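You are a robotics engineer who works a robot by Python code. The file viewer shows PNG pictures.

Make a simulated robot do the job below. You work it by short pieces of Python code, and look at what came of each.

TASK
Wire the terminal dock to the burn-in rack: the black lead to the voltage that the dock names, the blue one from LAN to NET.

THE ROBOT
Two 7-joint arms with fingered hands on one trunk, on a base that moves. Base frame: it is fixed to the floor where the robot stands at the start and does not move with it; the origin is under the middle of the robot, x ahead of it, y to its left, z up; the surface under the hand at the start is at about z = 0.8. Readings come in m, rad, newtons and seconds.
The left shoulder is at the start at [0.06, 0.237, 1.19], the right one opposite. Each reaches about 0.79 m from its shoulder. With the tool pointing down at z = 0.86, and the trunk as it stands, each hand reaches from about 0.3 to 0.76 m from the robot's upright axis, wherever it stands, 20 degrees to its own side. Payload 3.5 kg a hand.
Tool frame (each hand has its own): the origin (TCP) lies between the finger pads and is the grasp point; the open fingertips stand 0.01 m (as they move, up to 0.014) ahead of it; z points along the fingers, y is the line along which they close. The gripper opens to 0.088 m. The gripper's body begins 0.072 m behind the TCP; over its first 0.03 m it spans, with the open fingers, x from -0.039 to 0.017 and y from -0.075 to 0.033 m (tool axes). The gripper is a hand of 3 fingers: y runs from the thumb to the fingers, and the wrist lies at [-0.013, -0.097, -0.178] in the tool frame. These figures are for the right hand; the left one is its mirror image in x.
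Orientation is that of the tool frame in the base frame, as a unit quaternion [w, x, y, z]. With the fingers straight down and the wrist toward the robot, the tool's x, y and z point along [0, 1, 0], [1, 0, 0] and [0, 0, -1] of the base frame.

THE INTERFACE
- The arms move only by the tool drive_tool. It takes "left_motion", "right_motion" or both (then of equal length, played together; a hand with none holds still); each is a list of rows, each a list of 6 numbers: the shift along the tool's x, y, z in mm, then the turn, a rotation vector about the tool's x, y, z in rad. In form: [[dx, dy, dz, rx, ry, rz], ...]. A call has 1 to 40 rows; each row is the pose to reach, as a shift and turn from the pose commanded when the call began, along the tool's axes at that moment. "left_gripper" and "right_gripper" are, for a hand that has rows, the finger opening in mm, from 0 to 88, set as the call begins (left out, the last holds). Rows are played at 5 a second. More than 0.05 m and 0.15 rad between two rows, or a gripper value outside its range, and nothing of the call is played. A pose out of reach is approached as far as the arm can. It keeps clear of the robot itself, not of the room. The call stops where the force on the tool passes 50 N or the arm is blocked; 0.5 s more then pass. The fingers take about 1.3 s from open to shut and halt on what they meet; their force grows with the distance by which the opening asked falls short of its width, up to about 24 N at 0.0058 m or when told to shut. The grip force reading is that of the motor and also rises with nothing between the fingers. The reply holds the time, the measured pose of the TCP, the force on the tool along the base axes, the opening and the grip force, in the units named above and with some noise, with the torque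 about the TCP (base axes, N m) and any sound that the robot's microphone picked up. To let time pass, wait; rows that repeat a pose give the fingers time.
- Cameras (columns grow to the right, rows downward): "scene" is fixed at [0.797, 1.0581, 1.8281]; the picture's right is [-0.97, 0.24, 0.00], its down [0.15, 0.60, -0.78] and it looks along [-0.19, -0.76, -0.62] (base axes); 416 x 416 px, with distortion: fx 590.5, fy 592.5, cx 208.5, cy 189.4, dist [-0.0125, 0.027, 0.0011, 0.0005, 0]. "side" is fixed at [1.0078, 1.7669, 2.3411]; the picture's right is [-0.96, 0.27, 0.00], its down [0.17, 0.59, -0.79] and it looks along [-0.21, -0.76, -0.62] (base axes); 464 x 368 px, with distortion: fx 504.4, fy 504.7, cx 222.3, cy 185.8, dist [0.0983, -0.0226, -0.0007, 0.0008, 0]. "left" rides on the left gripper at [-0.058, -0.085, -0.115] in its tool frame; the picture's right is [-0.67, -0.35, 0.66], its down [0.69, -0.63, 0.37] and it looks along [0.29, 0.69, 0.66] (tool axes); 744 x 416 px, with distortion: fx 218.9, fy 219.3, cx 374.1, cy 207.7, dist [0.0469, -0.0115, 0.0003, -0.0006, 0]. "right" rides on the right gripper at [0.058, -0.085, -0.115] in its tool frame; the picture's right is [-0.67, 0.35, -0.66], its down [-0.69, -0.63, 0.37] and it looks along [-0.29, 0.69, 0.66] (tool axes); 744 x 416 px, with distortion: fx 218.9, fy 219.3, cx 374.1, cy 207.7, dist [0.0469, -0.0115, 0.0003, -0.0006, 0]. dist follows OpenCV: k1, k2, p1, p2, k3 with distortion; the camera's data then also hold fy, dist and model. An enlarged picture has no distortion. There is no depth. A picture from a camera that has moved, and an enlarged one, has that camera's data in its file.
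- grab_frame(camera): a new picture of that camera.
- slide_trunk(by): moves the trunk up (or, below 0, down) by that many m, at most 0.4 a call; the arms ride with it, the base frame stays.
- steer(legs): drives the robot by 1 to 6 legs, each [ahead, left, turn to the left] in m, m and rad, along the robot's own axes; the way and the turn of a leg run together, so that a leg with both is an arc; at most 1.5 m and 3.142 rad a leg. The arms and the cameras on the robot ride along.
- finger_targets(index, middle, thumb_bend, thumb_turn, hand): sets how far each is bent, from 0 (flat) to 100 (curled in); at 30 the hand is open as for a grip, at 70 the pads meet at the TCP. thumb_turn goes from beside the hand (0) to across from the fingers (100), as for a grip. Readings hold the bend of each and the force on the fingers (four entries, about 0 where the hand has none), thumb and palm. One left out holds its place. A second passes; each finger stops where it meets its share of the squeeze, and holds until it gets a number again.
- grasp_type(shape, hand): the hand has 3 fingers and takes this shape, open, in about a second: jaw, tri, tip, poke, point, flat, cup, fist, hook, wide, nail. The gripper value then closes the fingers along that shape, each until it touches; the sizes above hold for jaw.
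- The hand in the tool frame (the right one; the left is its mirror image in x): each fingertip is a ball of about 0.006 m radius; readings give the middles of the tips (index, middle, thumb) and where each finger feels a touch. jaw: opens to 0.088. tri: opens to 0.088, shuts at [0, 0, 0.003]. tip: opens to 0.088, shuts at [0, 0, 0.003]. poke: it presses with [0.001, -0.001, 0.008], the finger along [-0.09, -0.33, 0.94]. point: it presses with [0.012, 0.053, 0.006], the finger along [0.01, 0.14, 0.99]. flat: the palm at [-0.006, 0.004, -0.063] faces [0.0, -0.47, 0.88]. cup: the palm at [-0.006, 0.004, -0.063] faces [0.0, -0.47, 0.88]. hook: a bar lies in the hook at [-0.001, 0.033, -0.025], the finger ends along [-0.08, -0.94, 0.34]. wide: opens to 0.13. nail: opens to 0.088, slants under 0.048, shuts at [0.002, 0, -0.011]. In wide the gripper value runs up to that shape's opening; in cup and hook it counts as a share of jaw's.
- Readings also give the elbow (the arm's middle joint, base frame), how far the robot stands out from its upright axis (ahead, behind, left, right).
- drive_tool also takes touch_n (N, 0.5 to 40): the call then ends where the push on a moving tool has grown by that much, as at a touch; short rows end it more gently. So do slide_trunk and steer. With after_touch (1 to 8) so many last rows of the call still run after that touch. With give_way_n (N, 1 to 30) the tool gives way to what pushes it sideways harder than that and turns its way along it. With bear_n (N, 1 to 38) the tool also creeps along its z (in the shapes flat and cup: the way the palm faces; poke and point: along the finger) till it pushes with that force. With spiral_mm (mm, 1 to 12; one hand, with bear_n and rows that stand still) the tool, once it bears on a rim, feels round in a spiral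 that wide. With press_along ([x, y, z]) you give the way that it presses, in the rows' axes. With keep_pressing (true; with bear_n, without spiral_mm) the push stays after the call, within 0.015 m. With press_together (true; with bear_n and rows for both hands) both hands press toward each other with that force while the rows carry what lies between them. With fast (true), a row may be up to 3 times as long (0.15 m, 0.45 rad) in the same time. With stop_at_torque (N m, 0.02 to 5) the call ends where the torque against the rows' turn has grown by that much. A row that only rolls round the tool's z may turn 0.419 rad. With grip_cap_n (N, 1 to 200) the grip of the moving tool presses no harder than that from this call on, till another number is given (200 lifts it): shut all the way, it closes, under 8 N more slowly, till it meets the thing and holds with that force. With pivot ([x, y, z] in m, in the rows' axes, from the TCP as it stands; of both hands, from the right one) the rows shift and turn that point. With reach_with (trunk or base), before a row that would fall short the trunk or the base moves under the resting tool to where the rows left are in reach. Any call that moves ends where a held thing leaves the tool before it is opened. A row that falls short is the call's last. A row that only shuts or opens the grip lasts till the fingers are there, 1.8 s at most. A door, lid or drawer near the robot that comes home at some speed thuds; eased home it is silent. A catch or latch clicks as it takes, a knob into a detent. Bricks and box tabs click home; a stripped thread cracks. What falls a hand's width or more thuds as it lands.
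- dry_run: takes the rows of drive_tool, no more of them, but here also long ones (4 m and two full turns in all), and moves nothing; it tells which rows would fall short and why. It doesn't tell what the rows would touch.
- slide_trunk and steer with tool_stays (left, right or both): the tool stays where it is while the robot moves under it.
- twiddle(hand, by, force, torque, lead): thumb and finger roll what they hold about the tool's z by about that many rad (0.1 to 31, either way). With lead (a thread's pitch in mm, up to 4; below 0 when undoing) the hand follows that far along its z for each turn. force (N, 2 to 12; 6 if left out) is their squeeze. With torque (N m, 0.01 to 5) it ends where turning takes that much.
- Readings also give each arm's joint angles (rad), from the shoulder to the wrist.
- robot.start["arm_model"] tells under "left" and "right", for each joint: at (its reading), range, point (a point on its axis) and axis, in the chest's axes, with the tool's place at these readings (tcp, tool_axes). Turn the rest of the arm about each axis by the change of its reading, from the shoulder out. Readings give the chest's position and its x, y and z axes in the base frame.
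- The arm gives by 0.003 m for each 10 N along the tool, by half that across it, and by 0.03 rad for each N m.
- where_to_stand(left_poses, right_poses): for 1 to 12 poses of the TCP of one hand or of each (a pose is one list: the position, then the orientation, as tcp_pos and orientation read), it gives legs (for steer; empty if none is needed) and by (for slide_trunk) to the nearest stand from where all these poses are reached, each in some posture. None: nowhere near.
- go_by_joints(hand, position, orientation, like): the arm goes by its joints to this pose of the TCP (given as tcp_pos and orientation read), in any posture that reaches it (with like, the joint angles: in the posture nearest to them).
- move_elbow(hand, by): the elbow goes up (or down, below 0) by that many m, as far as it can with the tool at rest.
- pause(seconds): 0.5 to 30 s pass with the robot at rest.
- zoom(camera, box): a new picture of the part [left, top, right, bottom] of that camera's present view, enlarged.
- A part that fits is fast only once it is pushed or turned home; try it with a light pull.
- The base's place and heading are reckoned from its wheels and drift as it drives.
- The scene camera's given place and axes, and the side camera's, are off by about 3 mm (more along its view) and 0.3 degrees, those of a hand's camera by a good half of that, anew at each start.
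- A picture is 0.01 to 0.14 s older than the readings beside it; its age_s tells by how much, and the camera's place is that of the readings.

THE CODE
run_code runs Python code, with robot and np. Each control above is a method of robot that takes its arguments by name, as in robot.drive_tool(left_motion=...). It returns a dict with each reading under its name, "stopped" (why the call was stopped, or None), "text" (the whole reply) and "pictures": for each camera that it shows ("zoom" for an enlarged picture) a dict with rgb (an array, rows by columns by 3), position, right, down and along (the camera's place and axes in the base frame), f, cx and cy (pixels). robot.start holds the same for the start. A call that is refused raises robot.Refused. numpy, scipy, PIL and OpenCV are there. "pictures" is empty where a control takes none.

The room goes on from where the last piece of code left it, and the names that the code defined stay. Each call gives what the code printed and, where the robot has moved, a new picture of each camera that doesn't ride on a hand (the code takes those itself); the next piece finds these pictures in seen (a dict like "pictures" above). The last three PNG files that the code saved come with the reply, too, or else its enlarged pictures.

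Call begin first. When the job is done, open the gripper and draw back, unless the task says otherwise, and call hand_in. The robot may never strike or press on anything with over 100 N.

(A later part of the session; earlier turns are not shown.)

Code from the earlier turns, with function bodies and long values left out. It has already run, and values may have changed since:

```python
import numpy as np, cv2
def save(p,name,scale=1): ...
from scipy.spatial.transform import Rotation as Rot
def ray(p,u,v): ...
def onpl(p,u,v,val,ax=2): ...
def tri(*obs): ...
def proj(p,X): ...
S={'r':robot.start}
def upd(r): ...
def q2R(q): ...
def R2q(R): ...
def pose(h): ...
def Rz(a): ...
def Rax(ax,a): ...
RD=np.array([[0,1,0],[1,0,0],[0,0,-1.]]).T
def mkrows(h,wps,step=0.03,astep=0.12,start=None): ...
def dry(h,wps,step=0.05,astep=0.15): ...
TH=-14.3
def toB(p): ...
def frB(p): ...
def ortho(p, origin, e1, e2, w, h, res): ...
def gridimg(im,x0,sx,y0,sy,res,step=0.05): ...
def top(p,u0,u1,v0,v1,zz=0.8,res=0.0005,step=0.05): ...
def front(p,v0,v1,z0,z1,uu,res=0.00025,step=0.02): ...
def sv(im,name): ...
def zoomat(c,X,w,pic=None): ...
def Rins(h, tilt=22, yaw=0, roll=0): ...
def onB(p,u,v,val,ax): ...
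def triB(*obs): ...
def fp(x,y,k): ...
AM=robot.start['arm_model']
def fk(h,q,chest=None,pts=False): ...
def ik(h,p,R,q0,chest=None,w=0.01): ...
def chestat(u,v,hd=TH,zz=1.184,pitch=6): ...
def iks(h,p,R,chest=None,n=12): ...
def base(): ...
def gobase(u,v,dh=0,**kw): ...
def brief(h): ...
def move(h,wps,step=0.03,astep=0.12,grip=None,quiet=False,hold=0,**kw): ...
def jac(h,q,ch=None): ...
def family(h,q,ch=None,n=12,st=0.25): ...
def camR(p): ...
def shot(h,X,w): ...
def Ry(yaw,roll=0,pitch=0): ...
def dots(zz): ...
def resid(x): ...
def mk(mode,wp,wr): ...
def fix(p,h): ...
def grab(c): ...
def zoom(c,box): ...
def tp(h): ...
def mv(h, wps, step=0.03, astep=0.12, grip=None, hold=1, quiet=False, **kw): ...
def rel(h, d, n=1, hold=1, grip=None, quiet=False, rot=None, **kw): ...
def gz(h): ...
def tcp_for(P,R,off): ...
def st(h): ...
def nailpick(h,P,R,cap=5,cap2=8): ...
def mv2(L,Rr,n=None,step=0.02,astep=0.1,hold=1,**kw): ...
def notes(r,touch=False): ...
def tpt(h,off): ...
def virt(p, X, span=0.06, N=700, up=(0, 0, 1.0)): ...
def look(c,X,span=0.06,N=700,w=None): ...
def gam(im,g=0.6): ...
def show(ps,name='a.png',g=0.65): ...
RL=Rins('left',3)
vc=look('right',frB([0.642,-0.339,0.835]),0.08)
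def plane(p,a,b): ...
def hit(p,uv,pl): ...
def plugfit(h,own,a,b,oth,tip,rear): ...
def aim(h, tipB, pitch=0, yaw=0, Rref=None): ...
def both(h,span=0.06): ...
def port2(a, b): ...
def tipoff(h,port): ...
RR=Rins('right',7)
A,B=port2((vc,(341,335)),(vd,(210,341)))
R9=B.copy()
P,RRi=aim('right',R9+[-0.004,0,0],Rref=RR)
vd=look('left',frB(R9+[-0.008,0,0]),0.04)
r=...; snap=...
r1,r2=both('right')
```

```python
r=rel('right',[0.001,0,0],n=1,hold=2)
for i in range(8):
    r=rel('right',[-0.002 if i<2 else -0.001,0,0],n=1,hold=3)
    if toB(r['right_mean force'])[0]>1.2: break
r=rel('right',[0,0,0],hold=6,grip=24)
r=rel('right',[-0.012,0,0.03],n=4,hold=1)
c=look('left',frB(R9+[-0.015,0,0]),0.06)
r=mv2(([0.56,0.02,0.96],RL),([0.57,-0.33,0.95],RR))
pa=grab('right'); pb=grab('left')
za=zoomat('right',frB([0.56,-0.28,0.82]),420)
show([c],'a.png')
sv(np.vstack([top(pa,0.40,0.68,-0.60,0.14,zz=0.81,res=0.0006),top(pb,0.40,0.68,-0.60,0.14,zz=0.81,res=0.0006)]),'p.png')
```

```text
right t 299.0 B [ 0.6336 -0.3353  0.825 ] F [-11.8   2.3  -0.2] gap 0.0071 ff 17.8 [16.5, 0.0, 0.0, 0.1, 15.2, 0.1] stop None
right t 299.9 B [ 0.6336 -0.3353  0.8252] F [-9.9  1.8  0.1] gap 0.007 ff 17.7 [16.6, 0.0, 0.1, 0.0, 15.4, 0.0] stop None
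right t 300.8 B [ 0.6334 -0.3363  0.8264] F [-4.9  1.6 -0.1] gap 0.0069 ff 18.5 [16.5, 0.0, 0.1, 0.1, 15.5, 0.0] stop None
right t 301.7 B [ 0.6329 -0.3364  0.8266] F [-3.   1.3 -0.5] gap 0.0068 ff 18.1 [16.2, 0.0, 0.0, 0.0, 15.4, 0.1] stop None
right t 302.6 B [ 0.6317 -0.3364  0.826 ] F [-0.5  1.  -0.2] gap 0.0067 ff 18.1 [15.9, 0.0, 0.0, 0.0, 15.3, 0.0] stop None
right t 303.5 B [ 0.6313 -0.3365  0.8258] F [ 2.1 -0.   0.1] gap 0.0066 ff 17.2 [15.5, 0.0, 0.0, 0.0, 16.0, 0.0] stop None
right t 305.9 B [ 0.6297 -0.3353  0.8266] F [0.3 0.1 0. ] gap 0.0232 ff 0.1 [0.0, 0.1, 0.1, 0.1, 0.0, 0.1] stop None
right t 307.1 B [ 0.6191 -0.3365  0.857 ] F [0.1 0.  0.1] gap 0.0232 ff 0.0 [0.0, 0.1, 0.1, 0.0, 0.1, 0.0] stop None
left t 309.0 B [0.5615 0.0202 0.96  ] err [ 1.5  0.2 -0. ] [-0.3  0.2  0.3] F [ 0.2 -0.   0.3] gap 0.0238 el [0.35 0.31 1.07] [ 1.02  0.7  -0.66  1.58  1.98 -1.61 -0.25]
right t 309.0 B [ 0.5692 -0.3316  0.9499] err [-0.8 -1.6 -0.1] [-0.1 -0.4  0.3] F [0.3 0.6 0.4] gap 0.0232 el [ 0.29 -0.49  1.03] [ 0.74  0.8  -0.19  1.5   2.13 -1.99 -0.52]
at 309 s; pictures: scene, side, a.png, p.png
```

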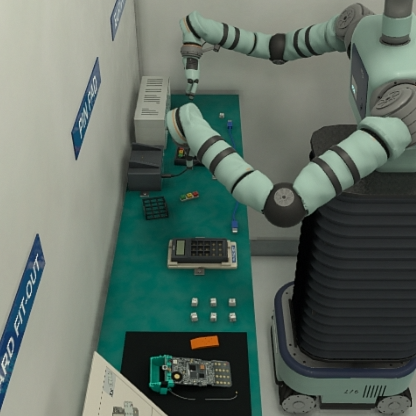

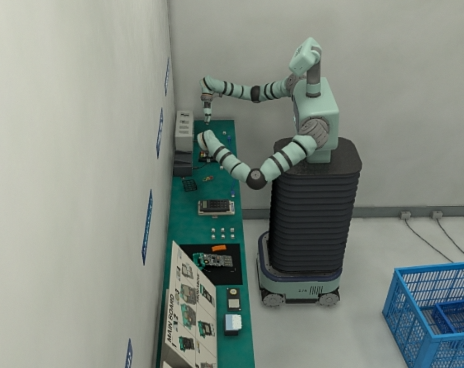

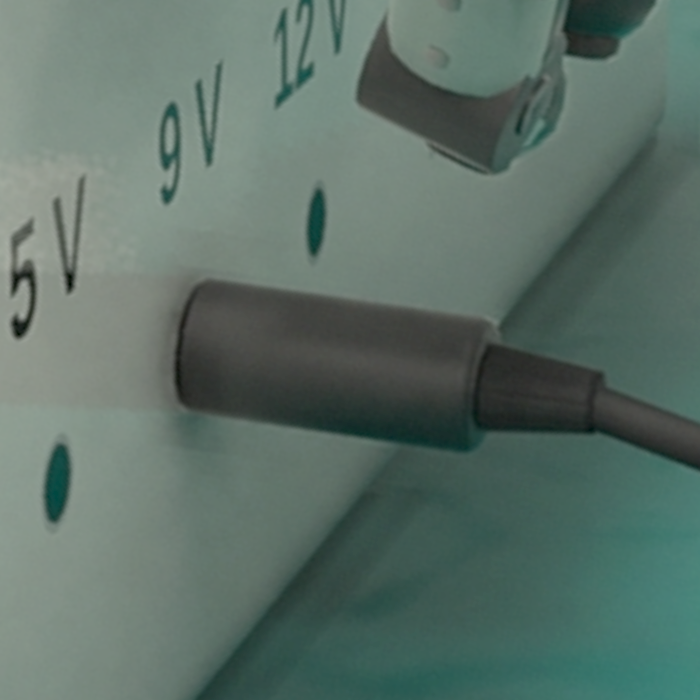

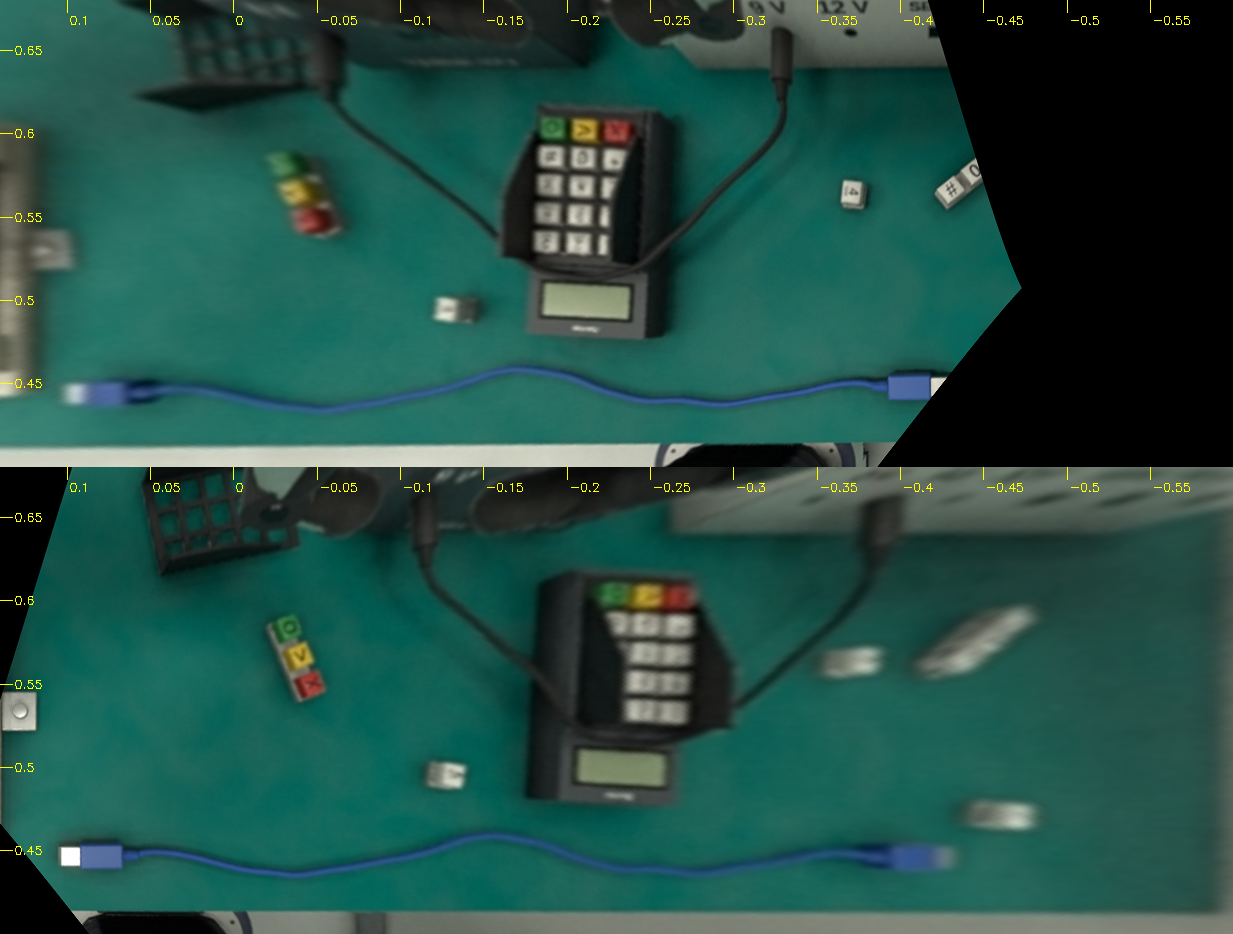

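```python
def Rflip(tilt=5,yaw=0): return Rz(TH+yaw)@Rax([0,1,0],-tilt)@Rz(-90)@RD
def track(h,q,poses,ch,n=5):
    out=[q]; lo,hi=np.array(AM[h]['range']).T
    for (pa_,Ra),(pb_,Rb) in zip(poses[:-1],poses[1:]):
        rv=Rot.from_matrix(Ra.T@Rb).as_rotvec()
        for i in range(1,n+1):
            q,e=ik(h,frB(np.array(pa_)+(np.array(pb_)-pa_)*i/n),Ra@Rot.from_rotvec(rv*i/n).as_matrix(),q,ch,w=0.01)
            if e>0.02: return None
            out.append(q)
    return np.array(out)
import time; t0=time.time()
ch=chestat(0.052,-0.062)
poses=[(np.array([0.447,-0.40,0.796]),Rflip(5,-90)),(np.array([0.50,-0.42,0.92]),Rflip(5,-60)),(np.array([0.58,-0.49,0.90]),Rflip(5,0)),(np.array([0.625,-0.507,0.824]),Rflip(5,0))]
lo,hi=np.array(AM['right']['range']).T; SOL=[]
for q in iks('right',frB(poses[0][0]),poses[0][1],ch,40):
    Q=track('right',q,poses,ch,4)
    if Q is None: print('x',q.round(2)); continue
    PP=np.array([fk('right',qq,ch,True)[2]@Rz(TH) for qq in Q])
    SOL.append(Q); print(len(SOL)-1,q.round(2),Q[-1].round(2),'margin',min((Q-lo).min(),(hi-Q).min()).round(2),'minv',PP[:,:,1].min().round(2),'el',PP[0,3].round(2),PP[-1,3].round(2),'wr',PP[0,5].round(2))
print(time.time()-t0)
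```

```text
0 [ 1.56  0.9  -2.24  1.39 -1.33  1.48  0.  ] [ 1.62  0.81 -2.41  1.1  -1.86  1.1  -1.09] margin 0.05 minv -0.45 el [ 0.38 -0.45  1.2 ] [ 0.39 -0.42  1.2 ] wr [ 0.54 -0.37  0.97]
1 [ 1.39 -0.31  1.94  1.4  -1.12 -1.96  2.96] [ 1.11 -0.1   1.31  1.11 -0.99 -1.31  1.4 ] margin 0.03 minv -0.44 el [ 0.36 -0.17  1.07] [ 0.36 -0.25  1.02] wr [ 0.54 -0.37  0.97]
2 [ 1.32 -0.33  1.82  1.4  -0.99 -2.07  3.  ] [ 1.02 -0.07  1.12  1.11 -0.81 -1.43  1.48] margin 0.0 minv -0.44 el [ 0.36 -0.17  1.06] [ 0.35 -0.26  1.  ] wr [ 0.54 -0.37  0.97]
3 [ 1.7  -0.07  2.55  1.39  0.49  1.49 -1.1 ] [ 1.63  0.07  2.44  1.1   0.51  0.65 -2.02] margin 0.0 minv -0.44 el [ 0.4  -0.2   1.16] [ 0.41 -0.25  1.15] wr [ 0.54 -0.37  0.97]
4 [ 1.66 -0.13  2.45  1.39  0.55  1.56 -1.17] [ 1.63  0.07  2.44  1.1   0.51  0.65 -2.02] margin 0.0 minv -0.44 el [ 0.4  -0.19  1.14] [ 0.41 -0.25  1.15] wr [ 0.54 -0.37  0.97]
5 [ 1.47  0.95 -2.08  1.4  -1.48  1.58  0.02] [ 1.58  0.85 -2.29  1.11 -1.98  1.18 -1.12] margin 0.19 minv -0.46 el [ 0.37 -0.46  1.18] [ 0.39 -0.44  1.2 ] wr [ 0.54 -0.37  0.97]
6 [ 1.08 -0.34  1.42  1.4   0.76  2.43 -1.77] [ 1.08 -0.09  1.23  1.11  1.46  1.36 -2.48] margin 0.04 minv -0.44 el [ 0.33 -0.18  1.01] [ 0.36 -0.25  1.01] wr [ 0.54 -0.37  0.97]
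x [ 1.41  0.98 -1.97  1.4   2.54 -1.65 -2.13]
7 [ 1.18 -0.34  1.59  1.4   0.77  2.27 -1.67] [ 1.17 -0.11  1.42  1.11  1.36  1.24 -2.46] margin 0.03 minv -0.44 el [ 0.34 -0.18  1.03] [ 0.37 -0.24  1.03] wr [ 0.54 -0.37  0.97]
8 [ 1.26  1.01 -1.72  1.4  -1.81  1.81  0.  ] [ 1.45  0.93 -1.99  1.11 -2.24  1.35 -1.21] margin 0.5 minv -0.49 el [ 0.35 -0.49  1.15] [ 0.37 -0.46  1.17] wr [ 0.54 -0.37  0.97]
9 [ 1.44 -0.29  2.02  1.4  -1.19 -1.9   2.93] [ 1.17 -0.11  1.42  1.11 -1.1  -1.24  1.37] margin 0.03 minv -0.44 el [ 0.37 -0.17  1.08] [ 0.37 -0.24  1.03] wr [ 0.54 -0.37  0.97]
x [ 1.4   0.98 -1.95  1.4   2.54 -1.66 -2.12]
10 [ 1.   -0.32  1.29  1.4   0.72  2.58 -1.88] [ 1.   -0.05  1.06  1.11  1.54  1.47 -2.49] margin 0.05 minv -0.44 el [ 0.32 -0.19  0.99] [ 0.35 -0.27  1.  ] wr [ 0.54 -0.37  0.97]
x [ 0.7   0.83 -0.72  1.39  2.52 -2.81 -1.32]
11 [ 1.06  1.01 -1.39  1.4  -2.11  2.05 -0.08] [ 1.32  0.96 -1.73  1.11 -2.45  1.49 -1.3 ] margin 0.36 minv -0.51 el [ 0.33 -0.5   1.11] [ 0.36 -0.47  1.15] wr [ 0.54 -0.37  0.97]
12 [ 1.62 -0.16  2.38  1.39 -1.58 -1.62  2.89] [ 1.45 -0.08  1.99  1.11 -1.67 -0.89  1.29] margin 0.11 minv -0.44 el [ 0.39 -0.19  1.13] [ 0.4  -0.23  1.1 ] wr [ 0.54 -0.37  0.97]
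13 [ 1.47 -0.28  2.07  1.4   0.71  1.86 -1.4 ] [ 1.46 -0.07  2.01  1.11  0.99  0.88 -2.31] margin 0.09 minv -0.44 el [ 0.37 -0.17  1.09] [ 0.4  -0.23  1.1 ] wr [ 0.54 -0.37  0.97]
14 [ 1.11 -0.34  1.47  1.4   0.76  2.38 -1.74] [ 1.1  -0.1   1.28  1.11  1.43  1.33 -2.48] margin 0.04 minv -0.44 el [ 0.33 -0.18  1.01] [ 0.36 -0.25  1.02] wr [ 0.54 -0.37  0.97]
15 [ 1.11  1.02 -1.46  1.4  -2.05  2.   -0.05] [ 1.35  0.95 -1.79  1.11 -2.41  1.46 -1.28] margin 0.4 minv -0.51 el [ 0.33 -0.5   1.12] [ 0.36 -0.47  1.16] wr [ 0.54 -0.37  0.97]
16 [ 1.36 -0.32  1.88  1.4  -1.05 -2.02  2.98] [ 1.07 -0.09  1.21  1.11 -0.9  -1.37  1.44] margin 0.02 minv -0.44 el [ 0.36 -0.17  1.06] [ 0.36 -0.25  1.01] wr [ 0.54 -0.37  0.97]
17 [ 1.39  0.98 -1.94  1.4  -1.62  1.67  0.02] [ 1.53  0.89 -2.17  1.11 -2.09  1.25 -1.15] margin 0.31 minv -0.48 el [ 0.36 -0.48  1.17] [ 0.38 -0.45  1.19] wr [ 0.54 -0.37  0.97]
18 [ 0.98  0.99 -1.25  1.4  -2.26  2.16 -0.13] [ 1.27  0.96 -1.62  1.11 -2.54  1.55 -1.35] margin 0.28 minv -0.52 el [ 0.32 -0.5   1.09] [ 0.36 -0.48  1.14] wr [ 0.54 -0.37  0.97]
14.269323110580444
at 309 s; pictures: none, as the robot has not moved
```

```python
r=mv2(([0.58,0.22,1.02],Ry(-30)),([0.58,-0.28,1.06],Ry(45)))
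r=gobase(-0.06,0.10)
q8=SOL[8][0]
Pf=frB([0.40,-0.22,1.02]); Rf=Rflip(5,-70)
q,e=ik('right',Pf,Rf,q8); print(q.round(2),e,toB(fk('right',q,None,True)[2][3]))
# swept space of the straight joint path
q0=np.array(S['r']['right_joint angles'])
for a in np.linspace(0,1,9):
    p,R,PP=fk('right',q0+(q-q0)*a,None,True); print(toB(p).round(2),toB(PP[3]).round(2),toB(PP[5]).round(2))
```

```text
left t 312.2 B [0.5792 0.2192 1.0217] err [-0.8 -0.8  1.7] [ 0.1 -0.2 -0.4] F [-0.1 -0.7 -0.7] gap 0.0238 el [0.26 0.43 1.13] [ 0.82  1.23 -0.47  1.84  1.74 -1.41  0.55]
right t 312.2 B [ 0.5802 -0.2784  1.0596] err [ 0.2  1.6 -0.4] [ 0.1 -0.1  0.2] F [-0.6 -0.9  0. ] gap 0.0232 el [ 0.32 -0.51  1.09] [ 0.93  0.93 -0.32  1.78  1.87 -1.79  0.52]
base [-0.0618  0.0974 -0.1385] None
[ 1.89  1.04 -1.96  1.43 -1.88  2.3  -0.57] 0.0001914102428017147 [ 0.2442 -0.2897  1.294 ]
[ 0.46 -0.12  1.06] [ 0.2  -0.34  1.09] [ 0.4  -0.2   1.24]
[ 0.55 -0.09  1.09] [ 0.22 -0.33  1.12] [ 0.42 -0.16  1.23]
[ 0.6  -0.05  1.15] [ 0.23 -0.32  1.14] [ 0.43 -0.13  1.22]
[0.6  0.01 1.2 ] [ 0.24 -0.32  1.17] [ 0.44 -0.11  1.21]
[0.56 0.07 1.19] [ 0.25 -0.31  1.19] [ 0.45 -0.1   1.2 ]
[0.5  0.09 1.13] [ 0.25 -0.3   1.22] [ 0.46 -0.1   1.19]
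[0.45 0.03 1.04] [ 0.25 -0.3   1.24] [ 0.47 -0.11  1.19]
[ 0.42 -0.09  1.  ] [ 0.25 -0.29  1.27] [ 0.47 -0.13  1.19]
[ 0.4  -0.22  1.02] [ 0.24 -0.29  1.29] [ 0.48 -0.16  1.2 ]
at 314 s; pictures: scene, side
```

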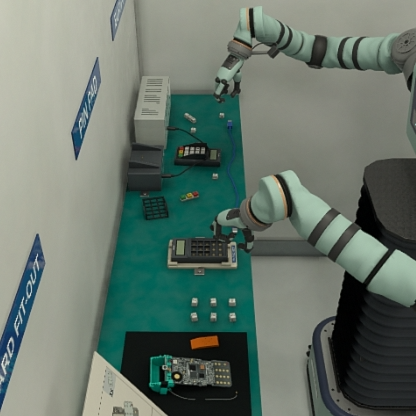

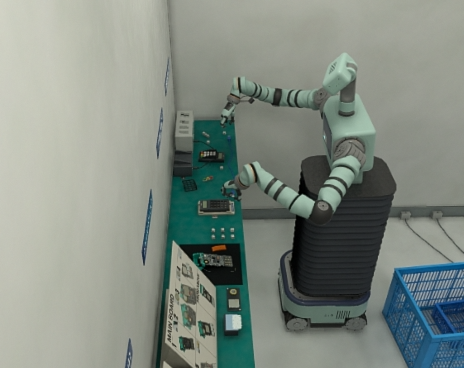

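```python
Pf=frB([0.42,-0.16,1.0]); Rf=Rflip(5,-70)
q,e=ik('right',Pf,Rf,q8); print(q.round(2),e)
try:
    r=upd(robot.go_by_joints(hand='right',position=[float(x) for x in Pf],orientation=R2q(Rf),like=[float(x) for x in q])); brief('right'); notes(r)
except robot.Refused as ex: print('refused',ex)
```

```text
[ 1.84  0.85 -1.91  1.31 -1.84  2.29 -0.5 ] 0.00021625268328952018
right t 318.6 B [ 0.4189 -0.1601  1.    ] F_B [ 1.  -0.6 -0.3] gap 0.0226 ff 0.0 q [ 1.83  0.86 -1.91  1.32 -1.83  2.28 -0.49] el [ 0.28 -0.25  1.28] stop None
at 319 s; pictures: scene, side
```

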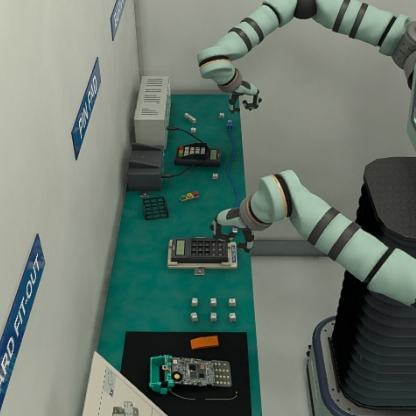

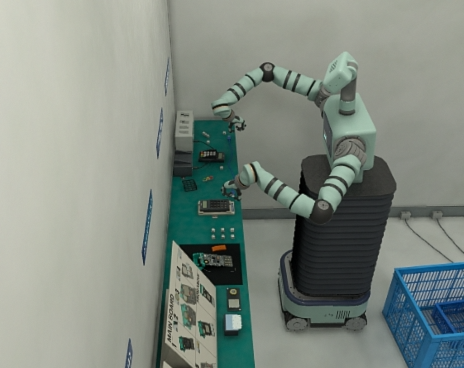

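```python
r=gobase(0.04,-0.02)
RRp=Rflip(4,-90); RLp=Ry(0,4,0)
wp=[(frB([0.45,-0.36,0.93]),RRp),(frB([0.447,-0.40,0.80]),RRp)]
dry('right',wp)
dry('left',[(frB([0.52,0.12,0.90]),RLp),(frB([0.447,0.075,0.80]),RLp)])
r=mv('right',[([0.46,-0.35,0.93],RRp),([0.47,-0.375,0.87],RRp)],step=0.02,hold=2,grip=27); brief('right'); print(r['stands out'])
r=mv('left',[([0.52,0.12,0.92],RLp),([0.44,0.10,0.87],RLp)],step=0.02,hold=2,grip=27); brief('left')
pa=grab('right'); pb=grab('left'); save(pa,'r.png',1.5); save(pb,'l.png',1.5)
```

```text
base [ 0.0437 -0.0177 -0.1958] None
every row is in reach
right fingertips at the last pose, as now bent (base frame): [[0.316, -0.496, 0.811], [0.339, -0.491, 0.84], [0.351, -0.505, 0.813]]
every row is in reach
left fingertips at the last pose, as now bent (base frame): [[0.468, -0.046, 0.81], [0.45, -0.034, 0.839], [0.432, -0.037, 0.811]]
right t 323.4 B [ 0.4695 -0.3741  0.8689] err [-0.5  0.9 -1.1] [-0.01 -0.11  0.19] F [ 0.3 -0.  -0.4] gap 0.027 ff 0.0 stop None
right t 323.4 B [ 0.4706 -0.3739  0.8692] F_B [ 0.6 -0.6  0.1] gap 0.027 ff 0.0 q [ 1.45  1.06 -1.8   1.35 -1.75  1.95 -0.17] el [ 0.34 -0.44  1.2 ] stop None
[0.584, 0.254, 0.568, 0.5]
left t 327.6 B [0.4412 0.1005 0.8675] err [ 1.2  0.5 -2.5] [-0.07  0.05  0.06] F [-0.2  0.2  0. ] gap 0.0262 ff 0.0 stop None
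left t 327.6 B [0.4413 0.1004 0.8695] F_B [-1.1  0.6  0.3] gap 0.0262 ff 0.0 q [ 0.74  0.75 -1.03  2.25  1.01 -2.1   2.03] el [0.28 0.38 1.01] stop None
at 328 s; pictures: scene, side, r.png, l.png
```

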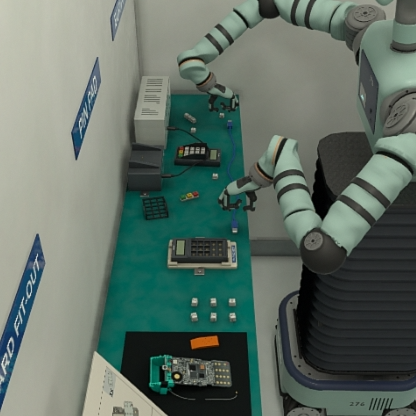

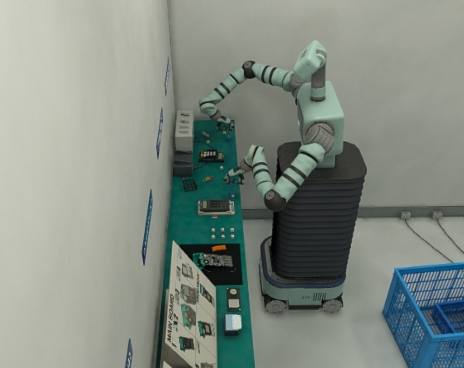

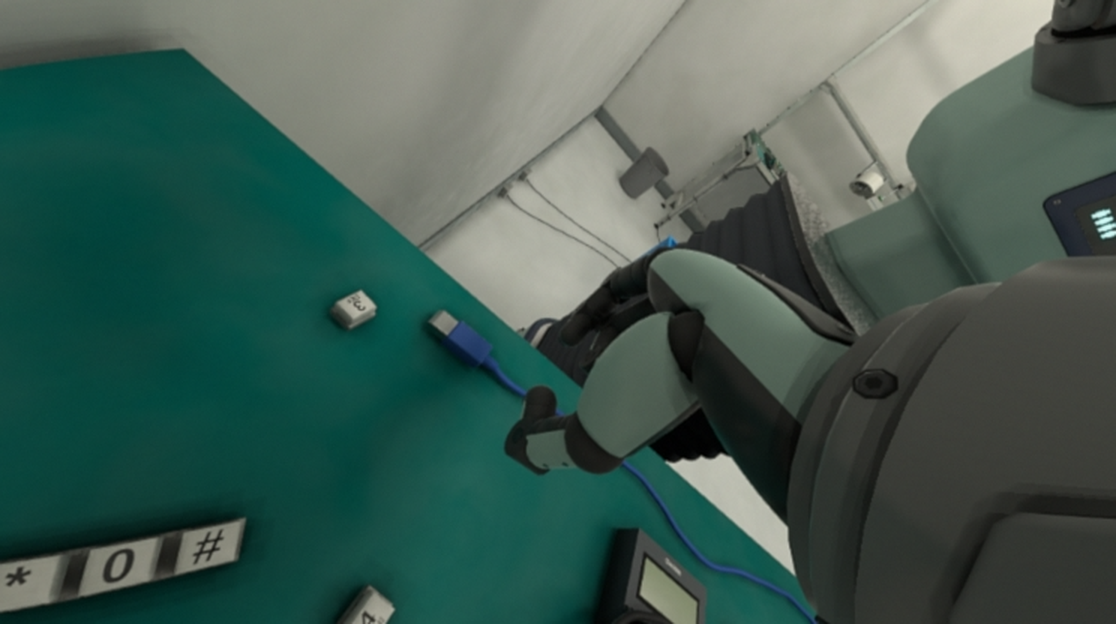

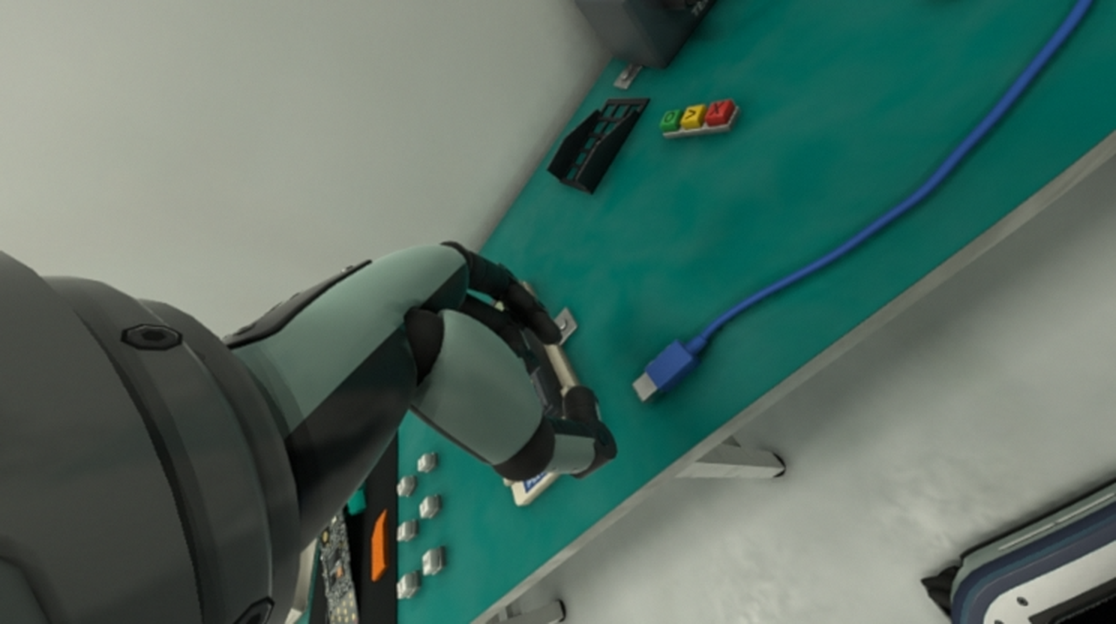

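```python
a1=zoomat('right',frB([0.447,-0.407,0.806]),130); b1=zoomat('left',frB([0.447,0.08,0.806]),130)
r=mv2(([0.446,0.08,0.835],RLp),([0.448,-0.395,0.835],RRp),step=0.01,hold=2)
a2=zoomat('right',frB([0.447,-0.407,0.806]),150); b2=zoomat('left',frB([0.447,0.08,0.806]),150)
sv(np.vstack([np.hstack([top(p,0.42,0.475,-0.45,-0.37,zz=0.811,res=0.000125,step=0.01) for p in (a1,a2)]),np.hstack([top(p,0.42,0.475,0.04,0.12,zz=0.811,res=0.000125,step=0.01) for p in (b1,b2)])]),'p.png')
```

```text
left t 329.3 B [0.4454 0.0797 0.8354] err [-0.6 -0.3  0.4] [ 0.   0.1 -0. ] F [ 0.6  0.7 -0.1] gap 0.0262 el [0.28 0.36 1.  ] [ 0.73  0.67 -1.09  2.14  0.88 -2.02  2.  ]
right t 329.3 B [ 0.4479 -0.3947  0.8371] err [-0.1  0.3  2.1] [ 0.2 -0.   0.1] F [-1.4  0.2 -0.3] gap 0.027 el [ 0.32 -0.46  1.18] [ 1.37  1.1  -1.8   1.38 -1.76  1.86 -0.14]
at 329 s; pictures: scene, side, p.png
```

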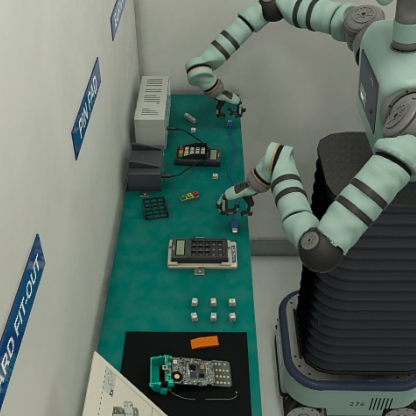

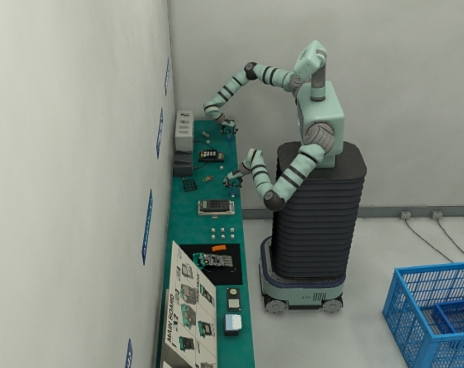

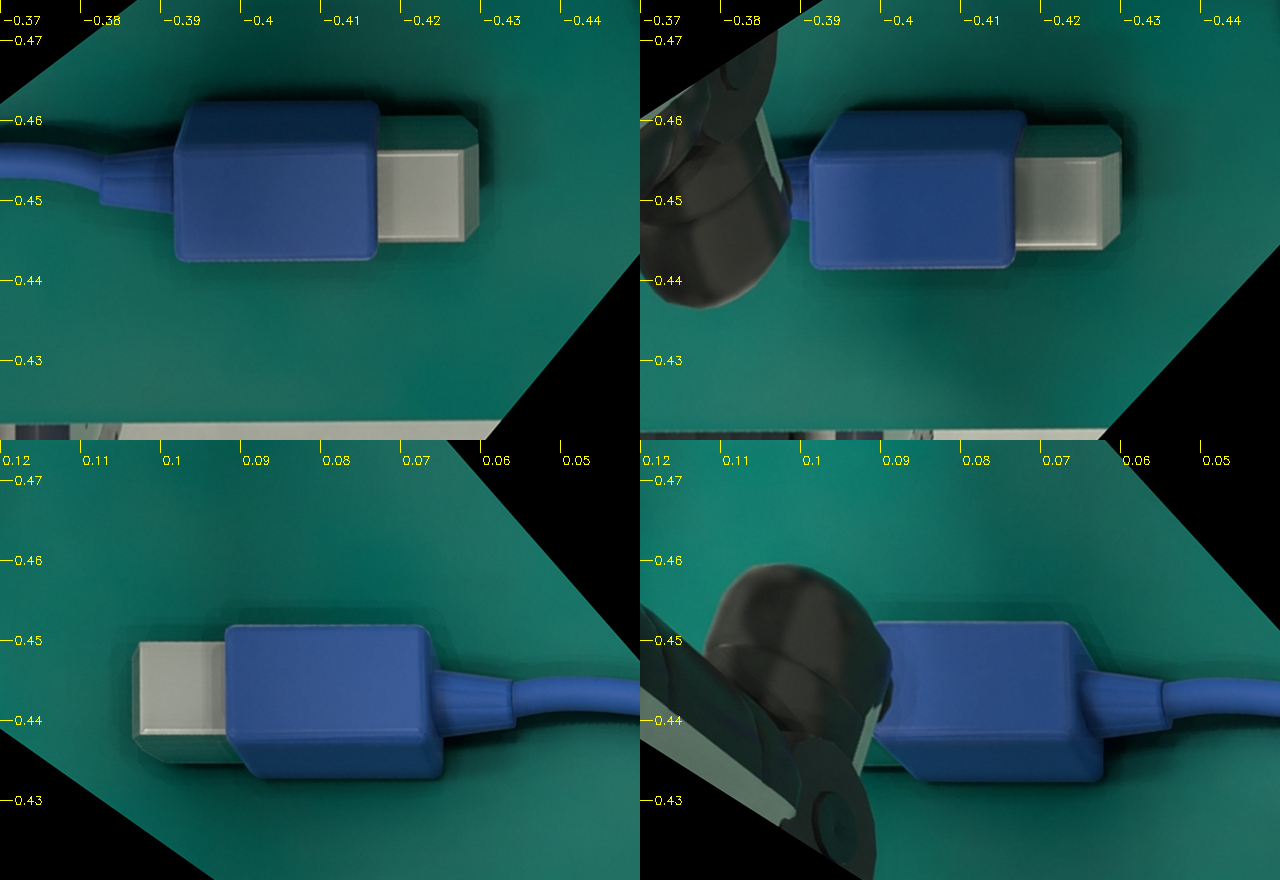

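```python
RLp=Ry(0,8,0)
nailpick('left',[0.4452,0.0725],RLp,cap=5,cap2=10); notes(S['r'],True)
```

```text
left t 330.1 B [0.4451 0.0753 0.8227] err [-0.1 -0.3  1.3] [ 0.46 -0.05 -0.06] F [0.2 0.1 0.3] gap 0.0262 ff 0.0 stop None
left t 331.6 B [0.445  0.0744 0.8009] err [-0.2 -1.2 -1.4] [ 0.08  0.06 -0.06] F [-0.2  0.1 -0.4] gap 0.0262 ff 0.0 stop None
left t 333.6 B [0.446  0.0774 0.7957] F [0.8 0.8 0.1] gap 0.0268 ff 0.1 [0.8, 0.0, 0.0, 0.1, 0.0, 0.0] stop stopped in row 7 (left hand): the force on the tool changed by as much as was asked; the commanded pose now lies on the row's line, as far along as the tool got
  >> stopped in row 7 (left hand): the force on the tool changed by as much as was asked; the commanded pose now lies on the row's line, as far along as the tool got
left t 334.6 B [0.4462 0.0774 0.7953] F [0.2 0.2 2.2] gap 0.0268 ff 0.1 [3.7, 0.0, 0.1, 0.1, 0.1, 0.0] stop None
left t 337.2 B [0.4438 0.0769 0.7949] F [ 0.2 -0.2  3. ] gap 0.0118 ff 5.1 [6.8, 0.0, 0.0, 0.0, 4.6, 0.0] stop None
left gap 0.0118 ff 5.1 [6.8, 0.0, 0.0, 0.0, 4.6, 0.0] [-0.0028, 0.0098, -0.0106] [-0.0013, -0.0144, -0.0122]
left t 338.2 B [0.4436 0.0768 0.7954] F [-0.3 -0.1  0.8] gap 0.0107 ff 10.4 [8.9, 0.0, 0.1, 0.1, 8.0, 0.1] stop None
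left gap 0.0107 ff 10.4 [8.9, 0.0, 0.1, 0.1, 8.0, 0.1] [-0.0013, 0.0098, -0.0115] [-0.0022, -0.0131, -0.0124]
left t 339.2 B [0.4443 0.0749 0.8079] F [-0.3  0.1 -0.3] gap 0.0099 ff 4.7 [4.2, 0.0, 0.0, 0.1, 4.2, 0.0] stop None
left gap 0.0099 ff 4.7 [4.2, 0.0, 0.0, 0.1, 4.2, 0.0] [-0.0034, 0.0093, -0.0103] [-0.0017, -0.0138, -0.0108]
  >> left_touch: [[-0.0023, 0.0069, -0.0104], -, [-0.0021, -0.0093, -0.0108]]
at 339 s; pictures: scene, side, a.png
```

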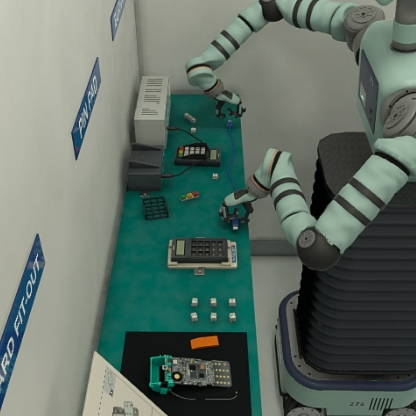

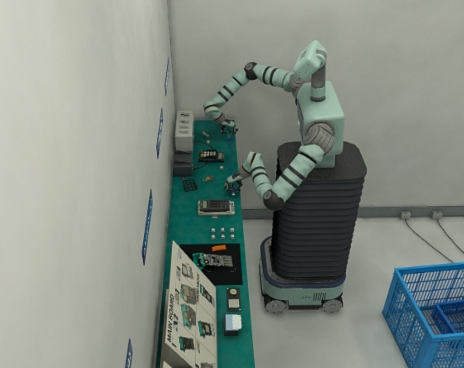

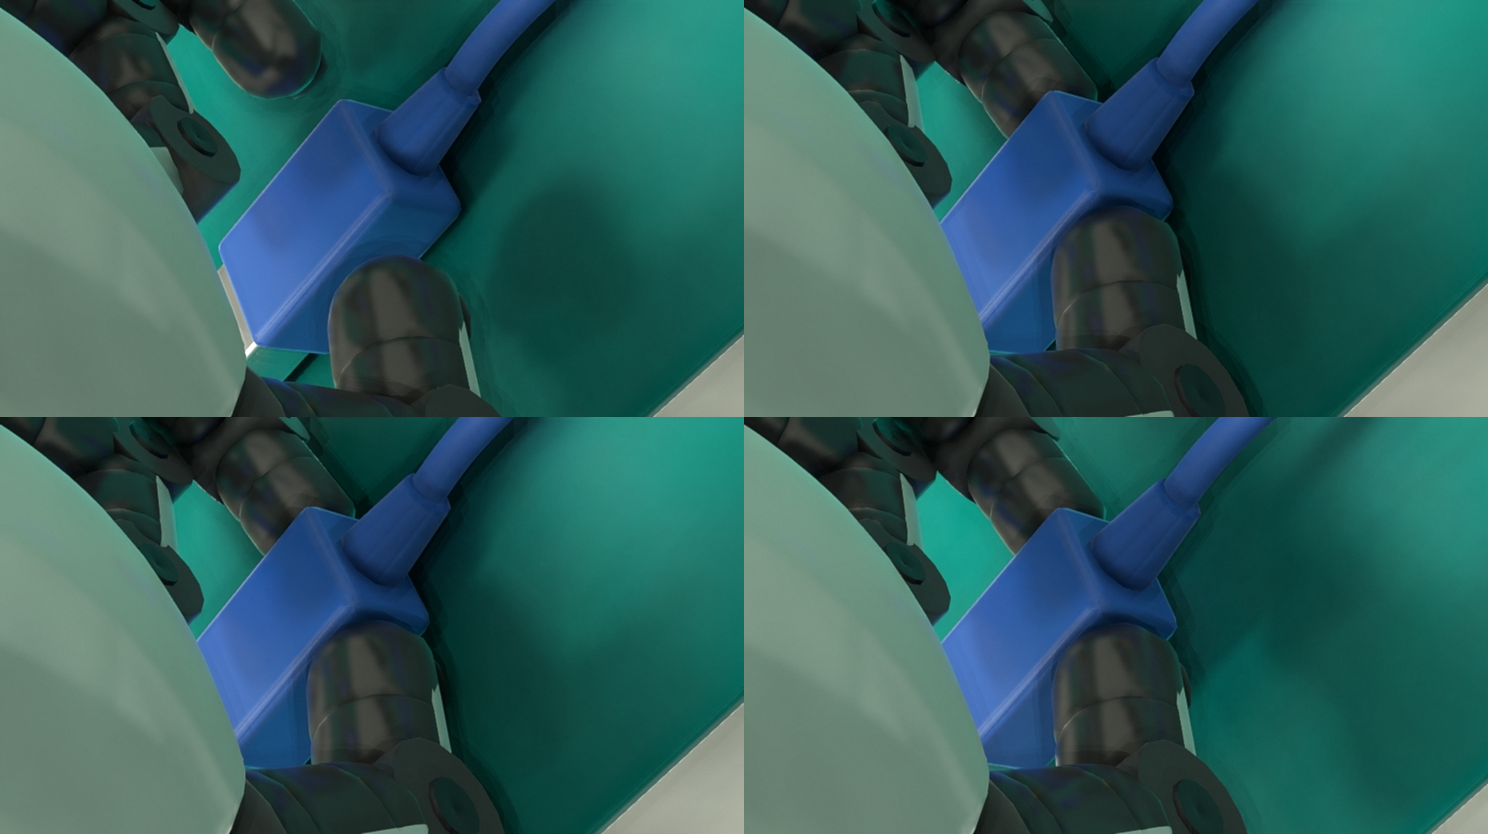

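```python
r=rel('left',[0,0,0],hold=3,grip=0,grip_cap_n=11); st('left')
nailpick('right',[0.4485,-0.3980],RRp,cap=5,cap2=10); notes(S['r'],True); st('left')
```

```text
left t 340.1 B [0.4443 0.0748 0.8079] F [-0.2  0.1 -0.1] gap 0.0099 ff 4.6 [4.1, 0.1, 0.1, 0.1, 4.2, 0.0] stop None
left gap 0.0099 ff 4.6 [4.1, 0.1, 0.1, 0.1, 4.2, 0.0] [-0.0034, 0.0093, -0.0103] [-0.0017, -0.0138, -0.0108]
right t 341.6 B [ 0.4487 -0.3981  0.8217] err [ 0.2 -0.8  0.8] [ 0.09 -0.12  0.19] F [-0.2 -0.   0.2] gap 0.027 ff 0.0 stop None
right t 342.9 B [ 0.4472 -0.3956  0.8015] err [-1.3  1.7 -0.4] [-0.05  0.11 -0.22] F [ 0.  -0.5 -0.2] gap 0.027 ff 0.0 stop None
right t 344.6 B [ 0.4489 -0.396   0.7954] F [0.3 0.1 0.1] gap 0.0271 ff 0.0 [0.3, 0.1, 0.0, 0.0, 0.0, 0.0] stop stopped in row 6 (right hand): the force on the tool changed by as much as was asked; the commanded pose now lies on the row's line, as far along as the tool got
  >> stopped in row 6 (right hand): the force on the tool changed by as much as was asked; the commanded pose now lies on the row's line, as far along as the tool got
right t 345.6 B [ 0.4483 -0.397   0.794 ] F [-0.3 -0.6  2.8] gap 0.0269 ff 0.0 [2.4, 0.0, 0.0, 0.1, 0.5, 0.0] stop None
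right t 347.6 B [ 0.4481 -0.397   0.7938] F [-0.4  0.1  2.6] gap 0.0113 ff 4.9 [6.3, 0.0, 0.0, 0.1, 4.4, 0.0] stop None
right gap 0.0113 ff 4.9 [6.3, 0.0, 0.0, 0.1, 4.4, 0.0] [0.0034, 0.0096, -0.0112] [0.0022, -0.014, -0.0119]
right t 348.5 B [ 0.4482 -0.3975  0.7949] F [ 0.2 -0.5  0.5] gap 0.01 ff 9.9 [9.3, 0.0, 0.1, 0.0, 8.9, 0.0] stop None
right gap 0.01 ff 9.9 [9.3, 0.0, 0.1, 0.0, 8.9, 0.0] [0.0023, 0.0099, -0.0098] [0.0022, -0.0126, -0.012]
right t 349.6 B [ 0.4495 -0.396   0.8073] F [-0.3  0.1 -0.1] gap 0.0099 ff 10.4 [8.7, 0.0, 0.1, 0.0, 8.7, 0.0] stop None
right gap 0.0099 ff 10.4 [8.7, 0.0, 0.1, 0.0, 8.7, 0.0] [0.0023, 0.0099, -0.0098] [0.0022, -0.0126, -0.012]
  >> left_touch: [[-0.0012, 0.0069, -0.0088], -, [-0.0016, -0.0092, -0.0115]]
  >> right_touch: [[-0.0002, 0.0059, -0.0083], -, [0.0012, -0.009, -0.009]]
left gap 0.0109 ff 5.2 [4.2, 0.0, 0.0, 0.0, 4.2, 0.0] [-0.0028, 0.0102, -0.0111] [-0.0017, -0.0139, -0.0107]
at 350 s; pictures: scene, side, a.png
```

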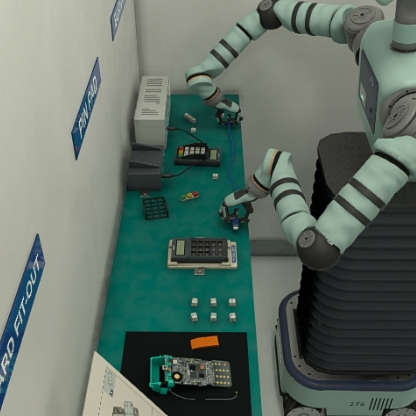

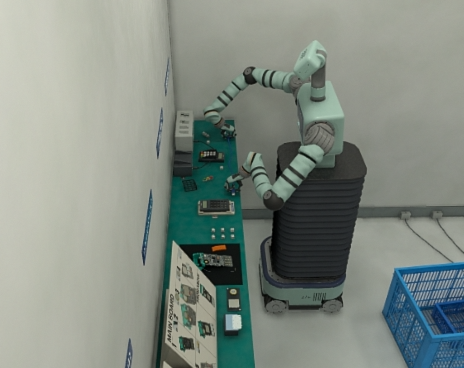

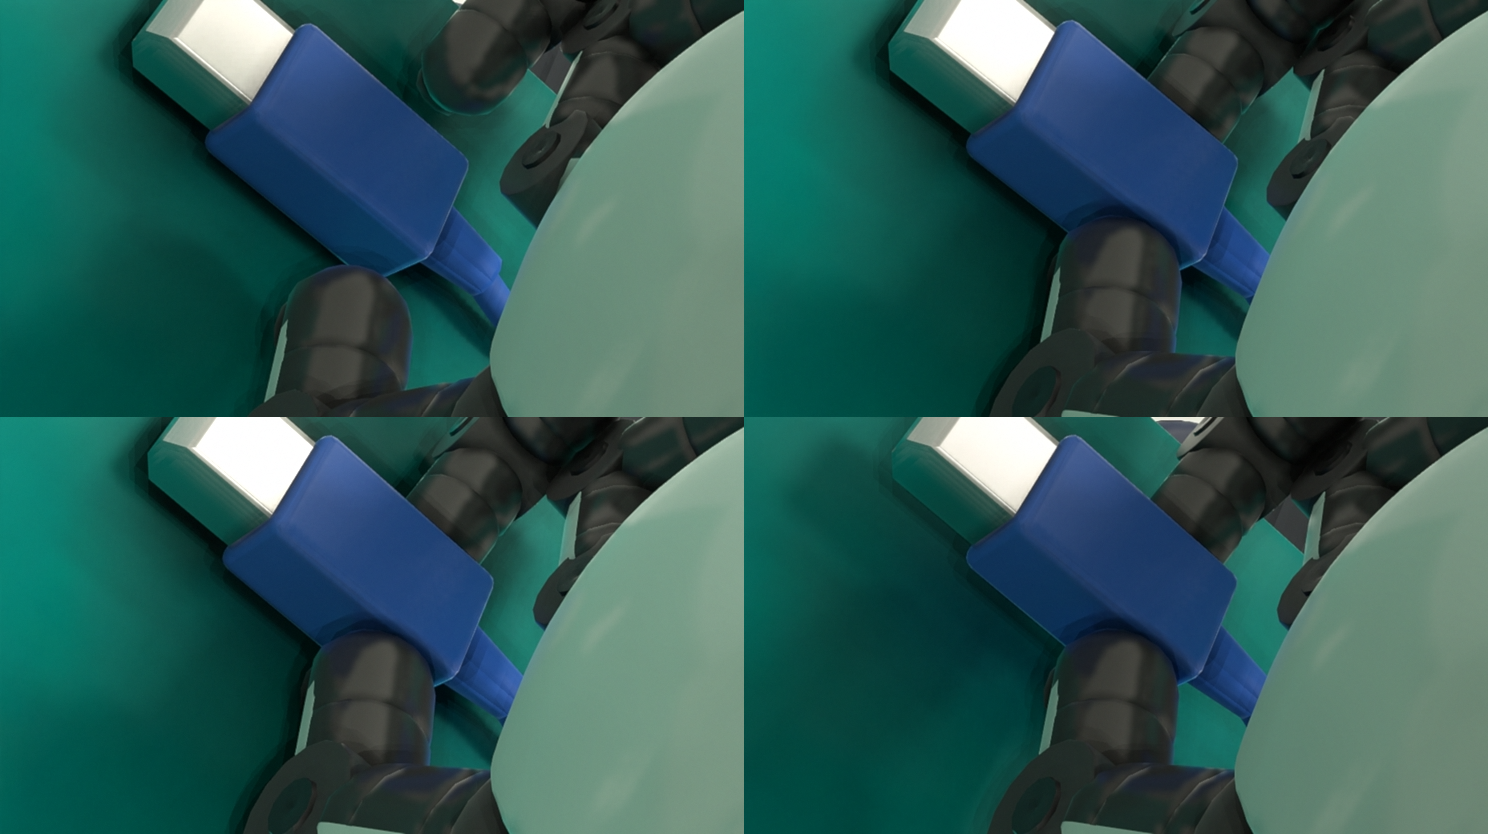

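```python
ims=[gz('left')['rgb']]
r=rel('left',[0,0,0],hold=6,grip=0,grip_cap_n=20); st('left'); st('right')
r=upd(robot.pause(seconds=4)); st('left'); st('right'); notes(r,True)
ims.append(gz('left')['rgb']); sv(np.hstack(ims),'a.png')
```

```text
left t 351.1 B [0.4443 0.0748 0.8079] F [ 0.3 -0.  -0.1] gap 0.0109 ff 9.2 [7.7, 0.1, 0.0, 0.1, 7.6, 0.0] stop None
left gap 0.0109 ff 9.2 [7.7, 0.1, 0.0, 0.1, 7.6, 0.0] [-0.0028, 0.0102, -0.0111] [-0.0017, -0.0139, -0.0107]
right gap 0.0099 ff 10.5 [8.7, 0.0, 0.0, 0.1, 8.8, 0.0] [0.0023, 0.0099, -0.0098] [0.0022, -0.0126, -0.012]
left gap 0.0109 ff 8.9 [7.5, 0.1, 0.0, 0.0, 7.6, 0.0] [-0.0028, 0.0102, -0.0111] [-0.0017, -0.0139, -0.0107]
right gap 0.0099 ff 9.9 [8.8, 0.1, 0.1, 0.0, 8.7, 0.1] [0.0023, 0.0099, -0.0098] [0.0022, -0.0126, -0.012]
  >> left_touch: [[-0.0002, 0.0061, -0.0078], -, [-0.0008, -0.0091, -0.0092]]
  >> right_touch: [[-0.0001, 0.0067, -0.0081], -, [0.0009, -0.0087, -0.0097]]
at 355 s; pictures: scene, side, a.png
```

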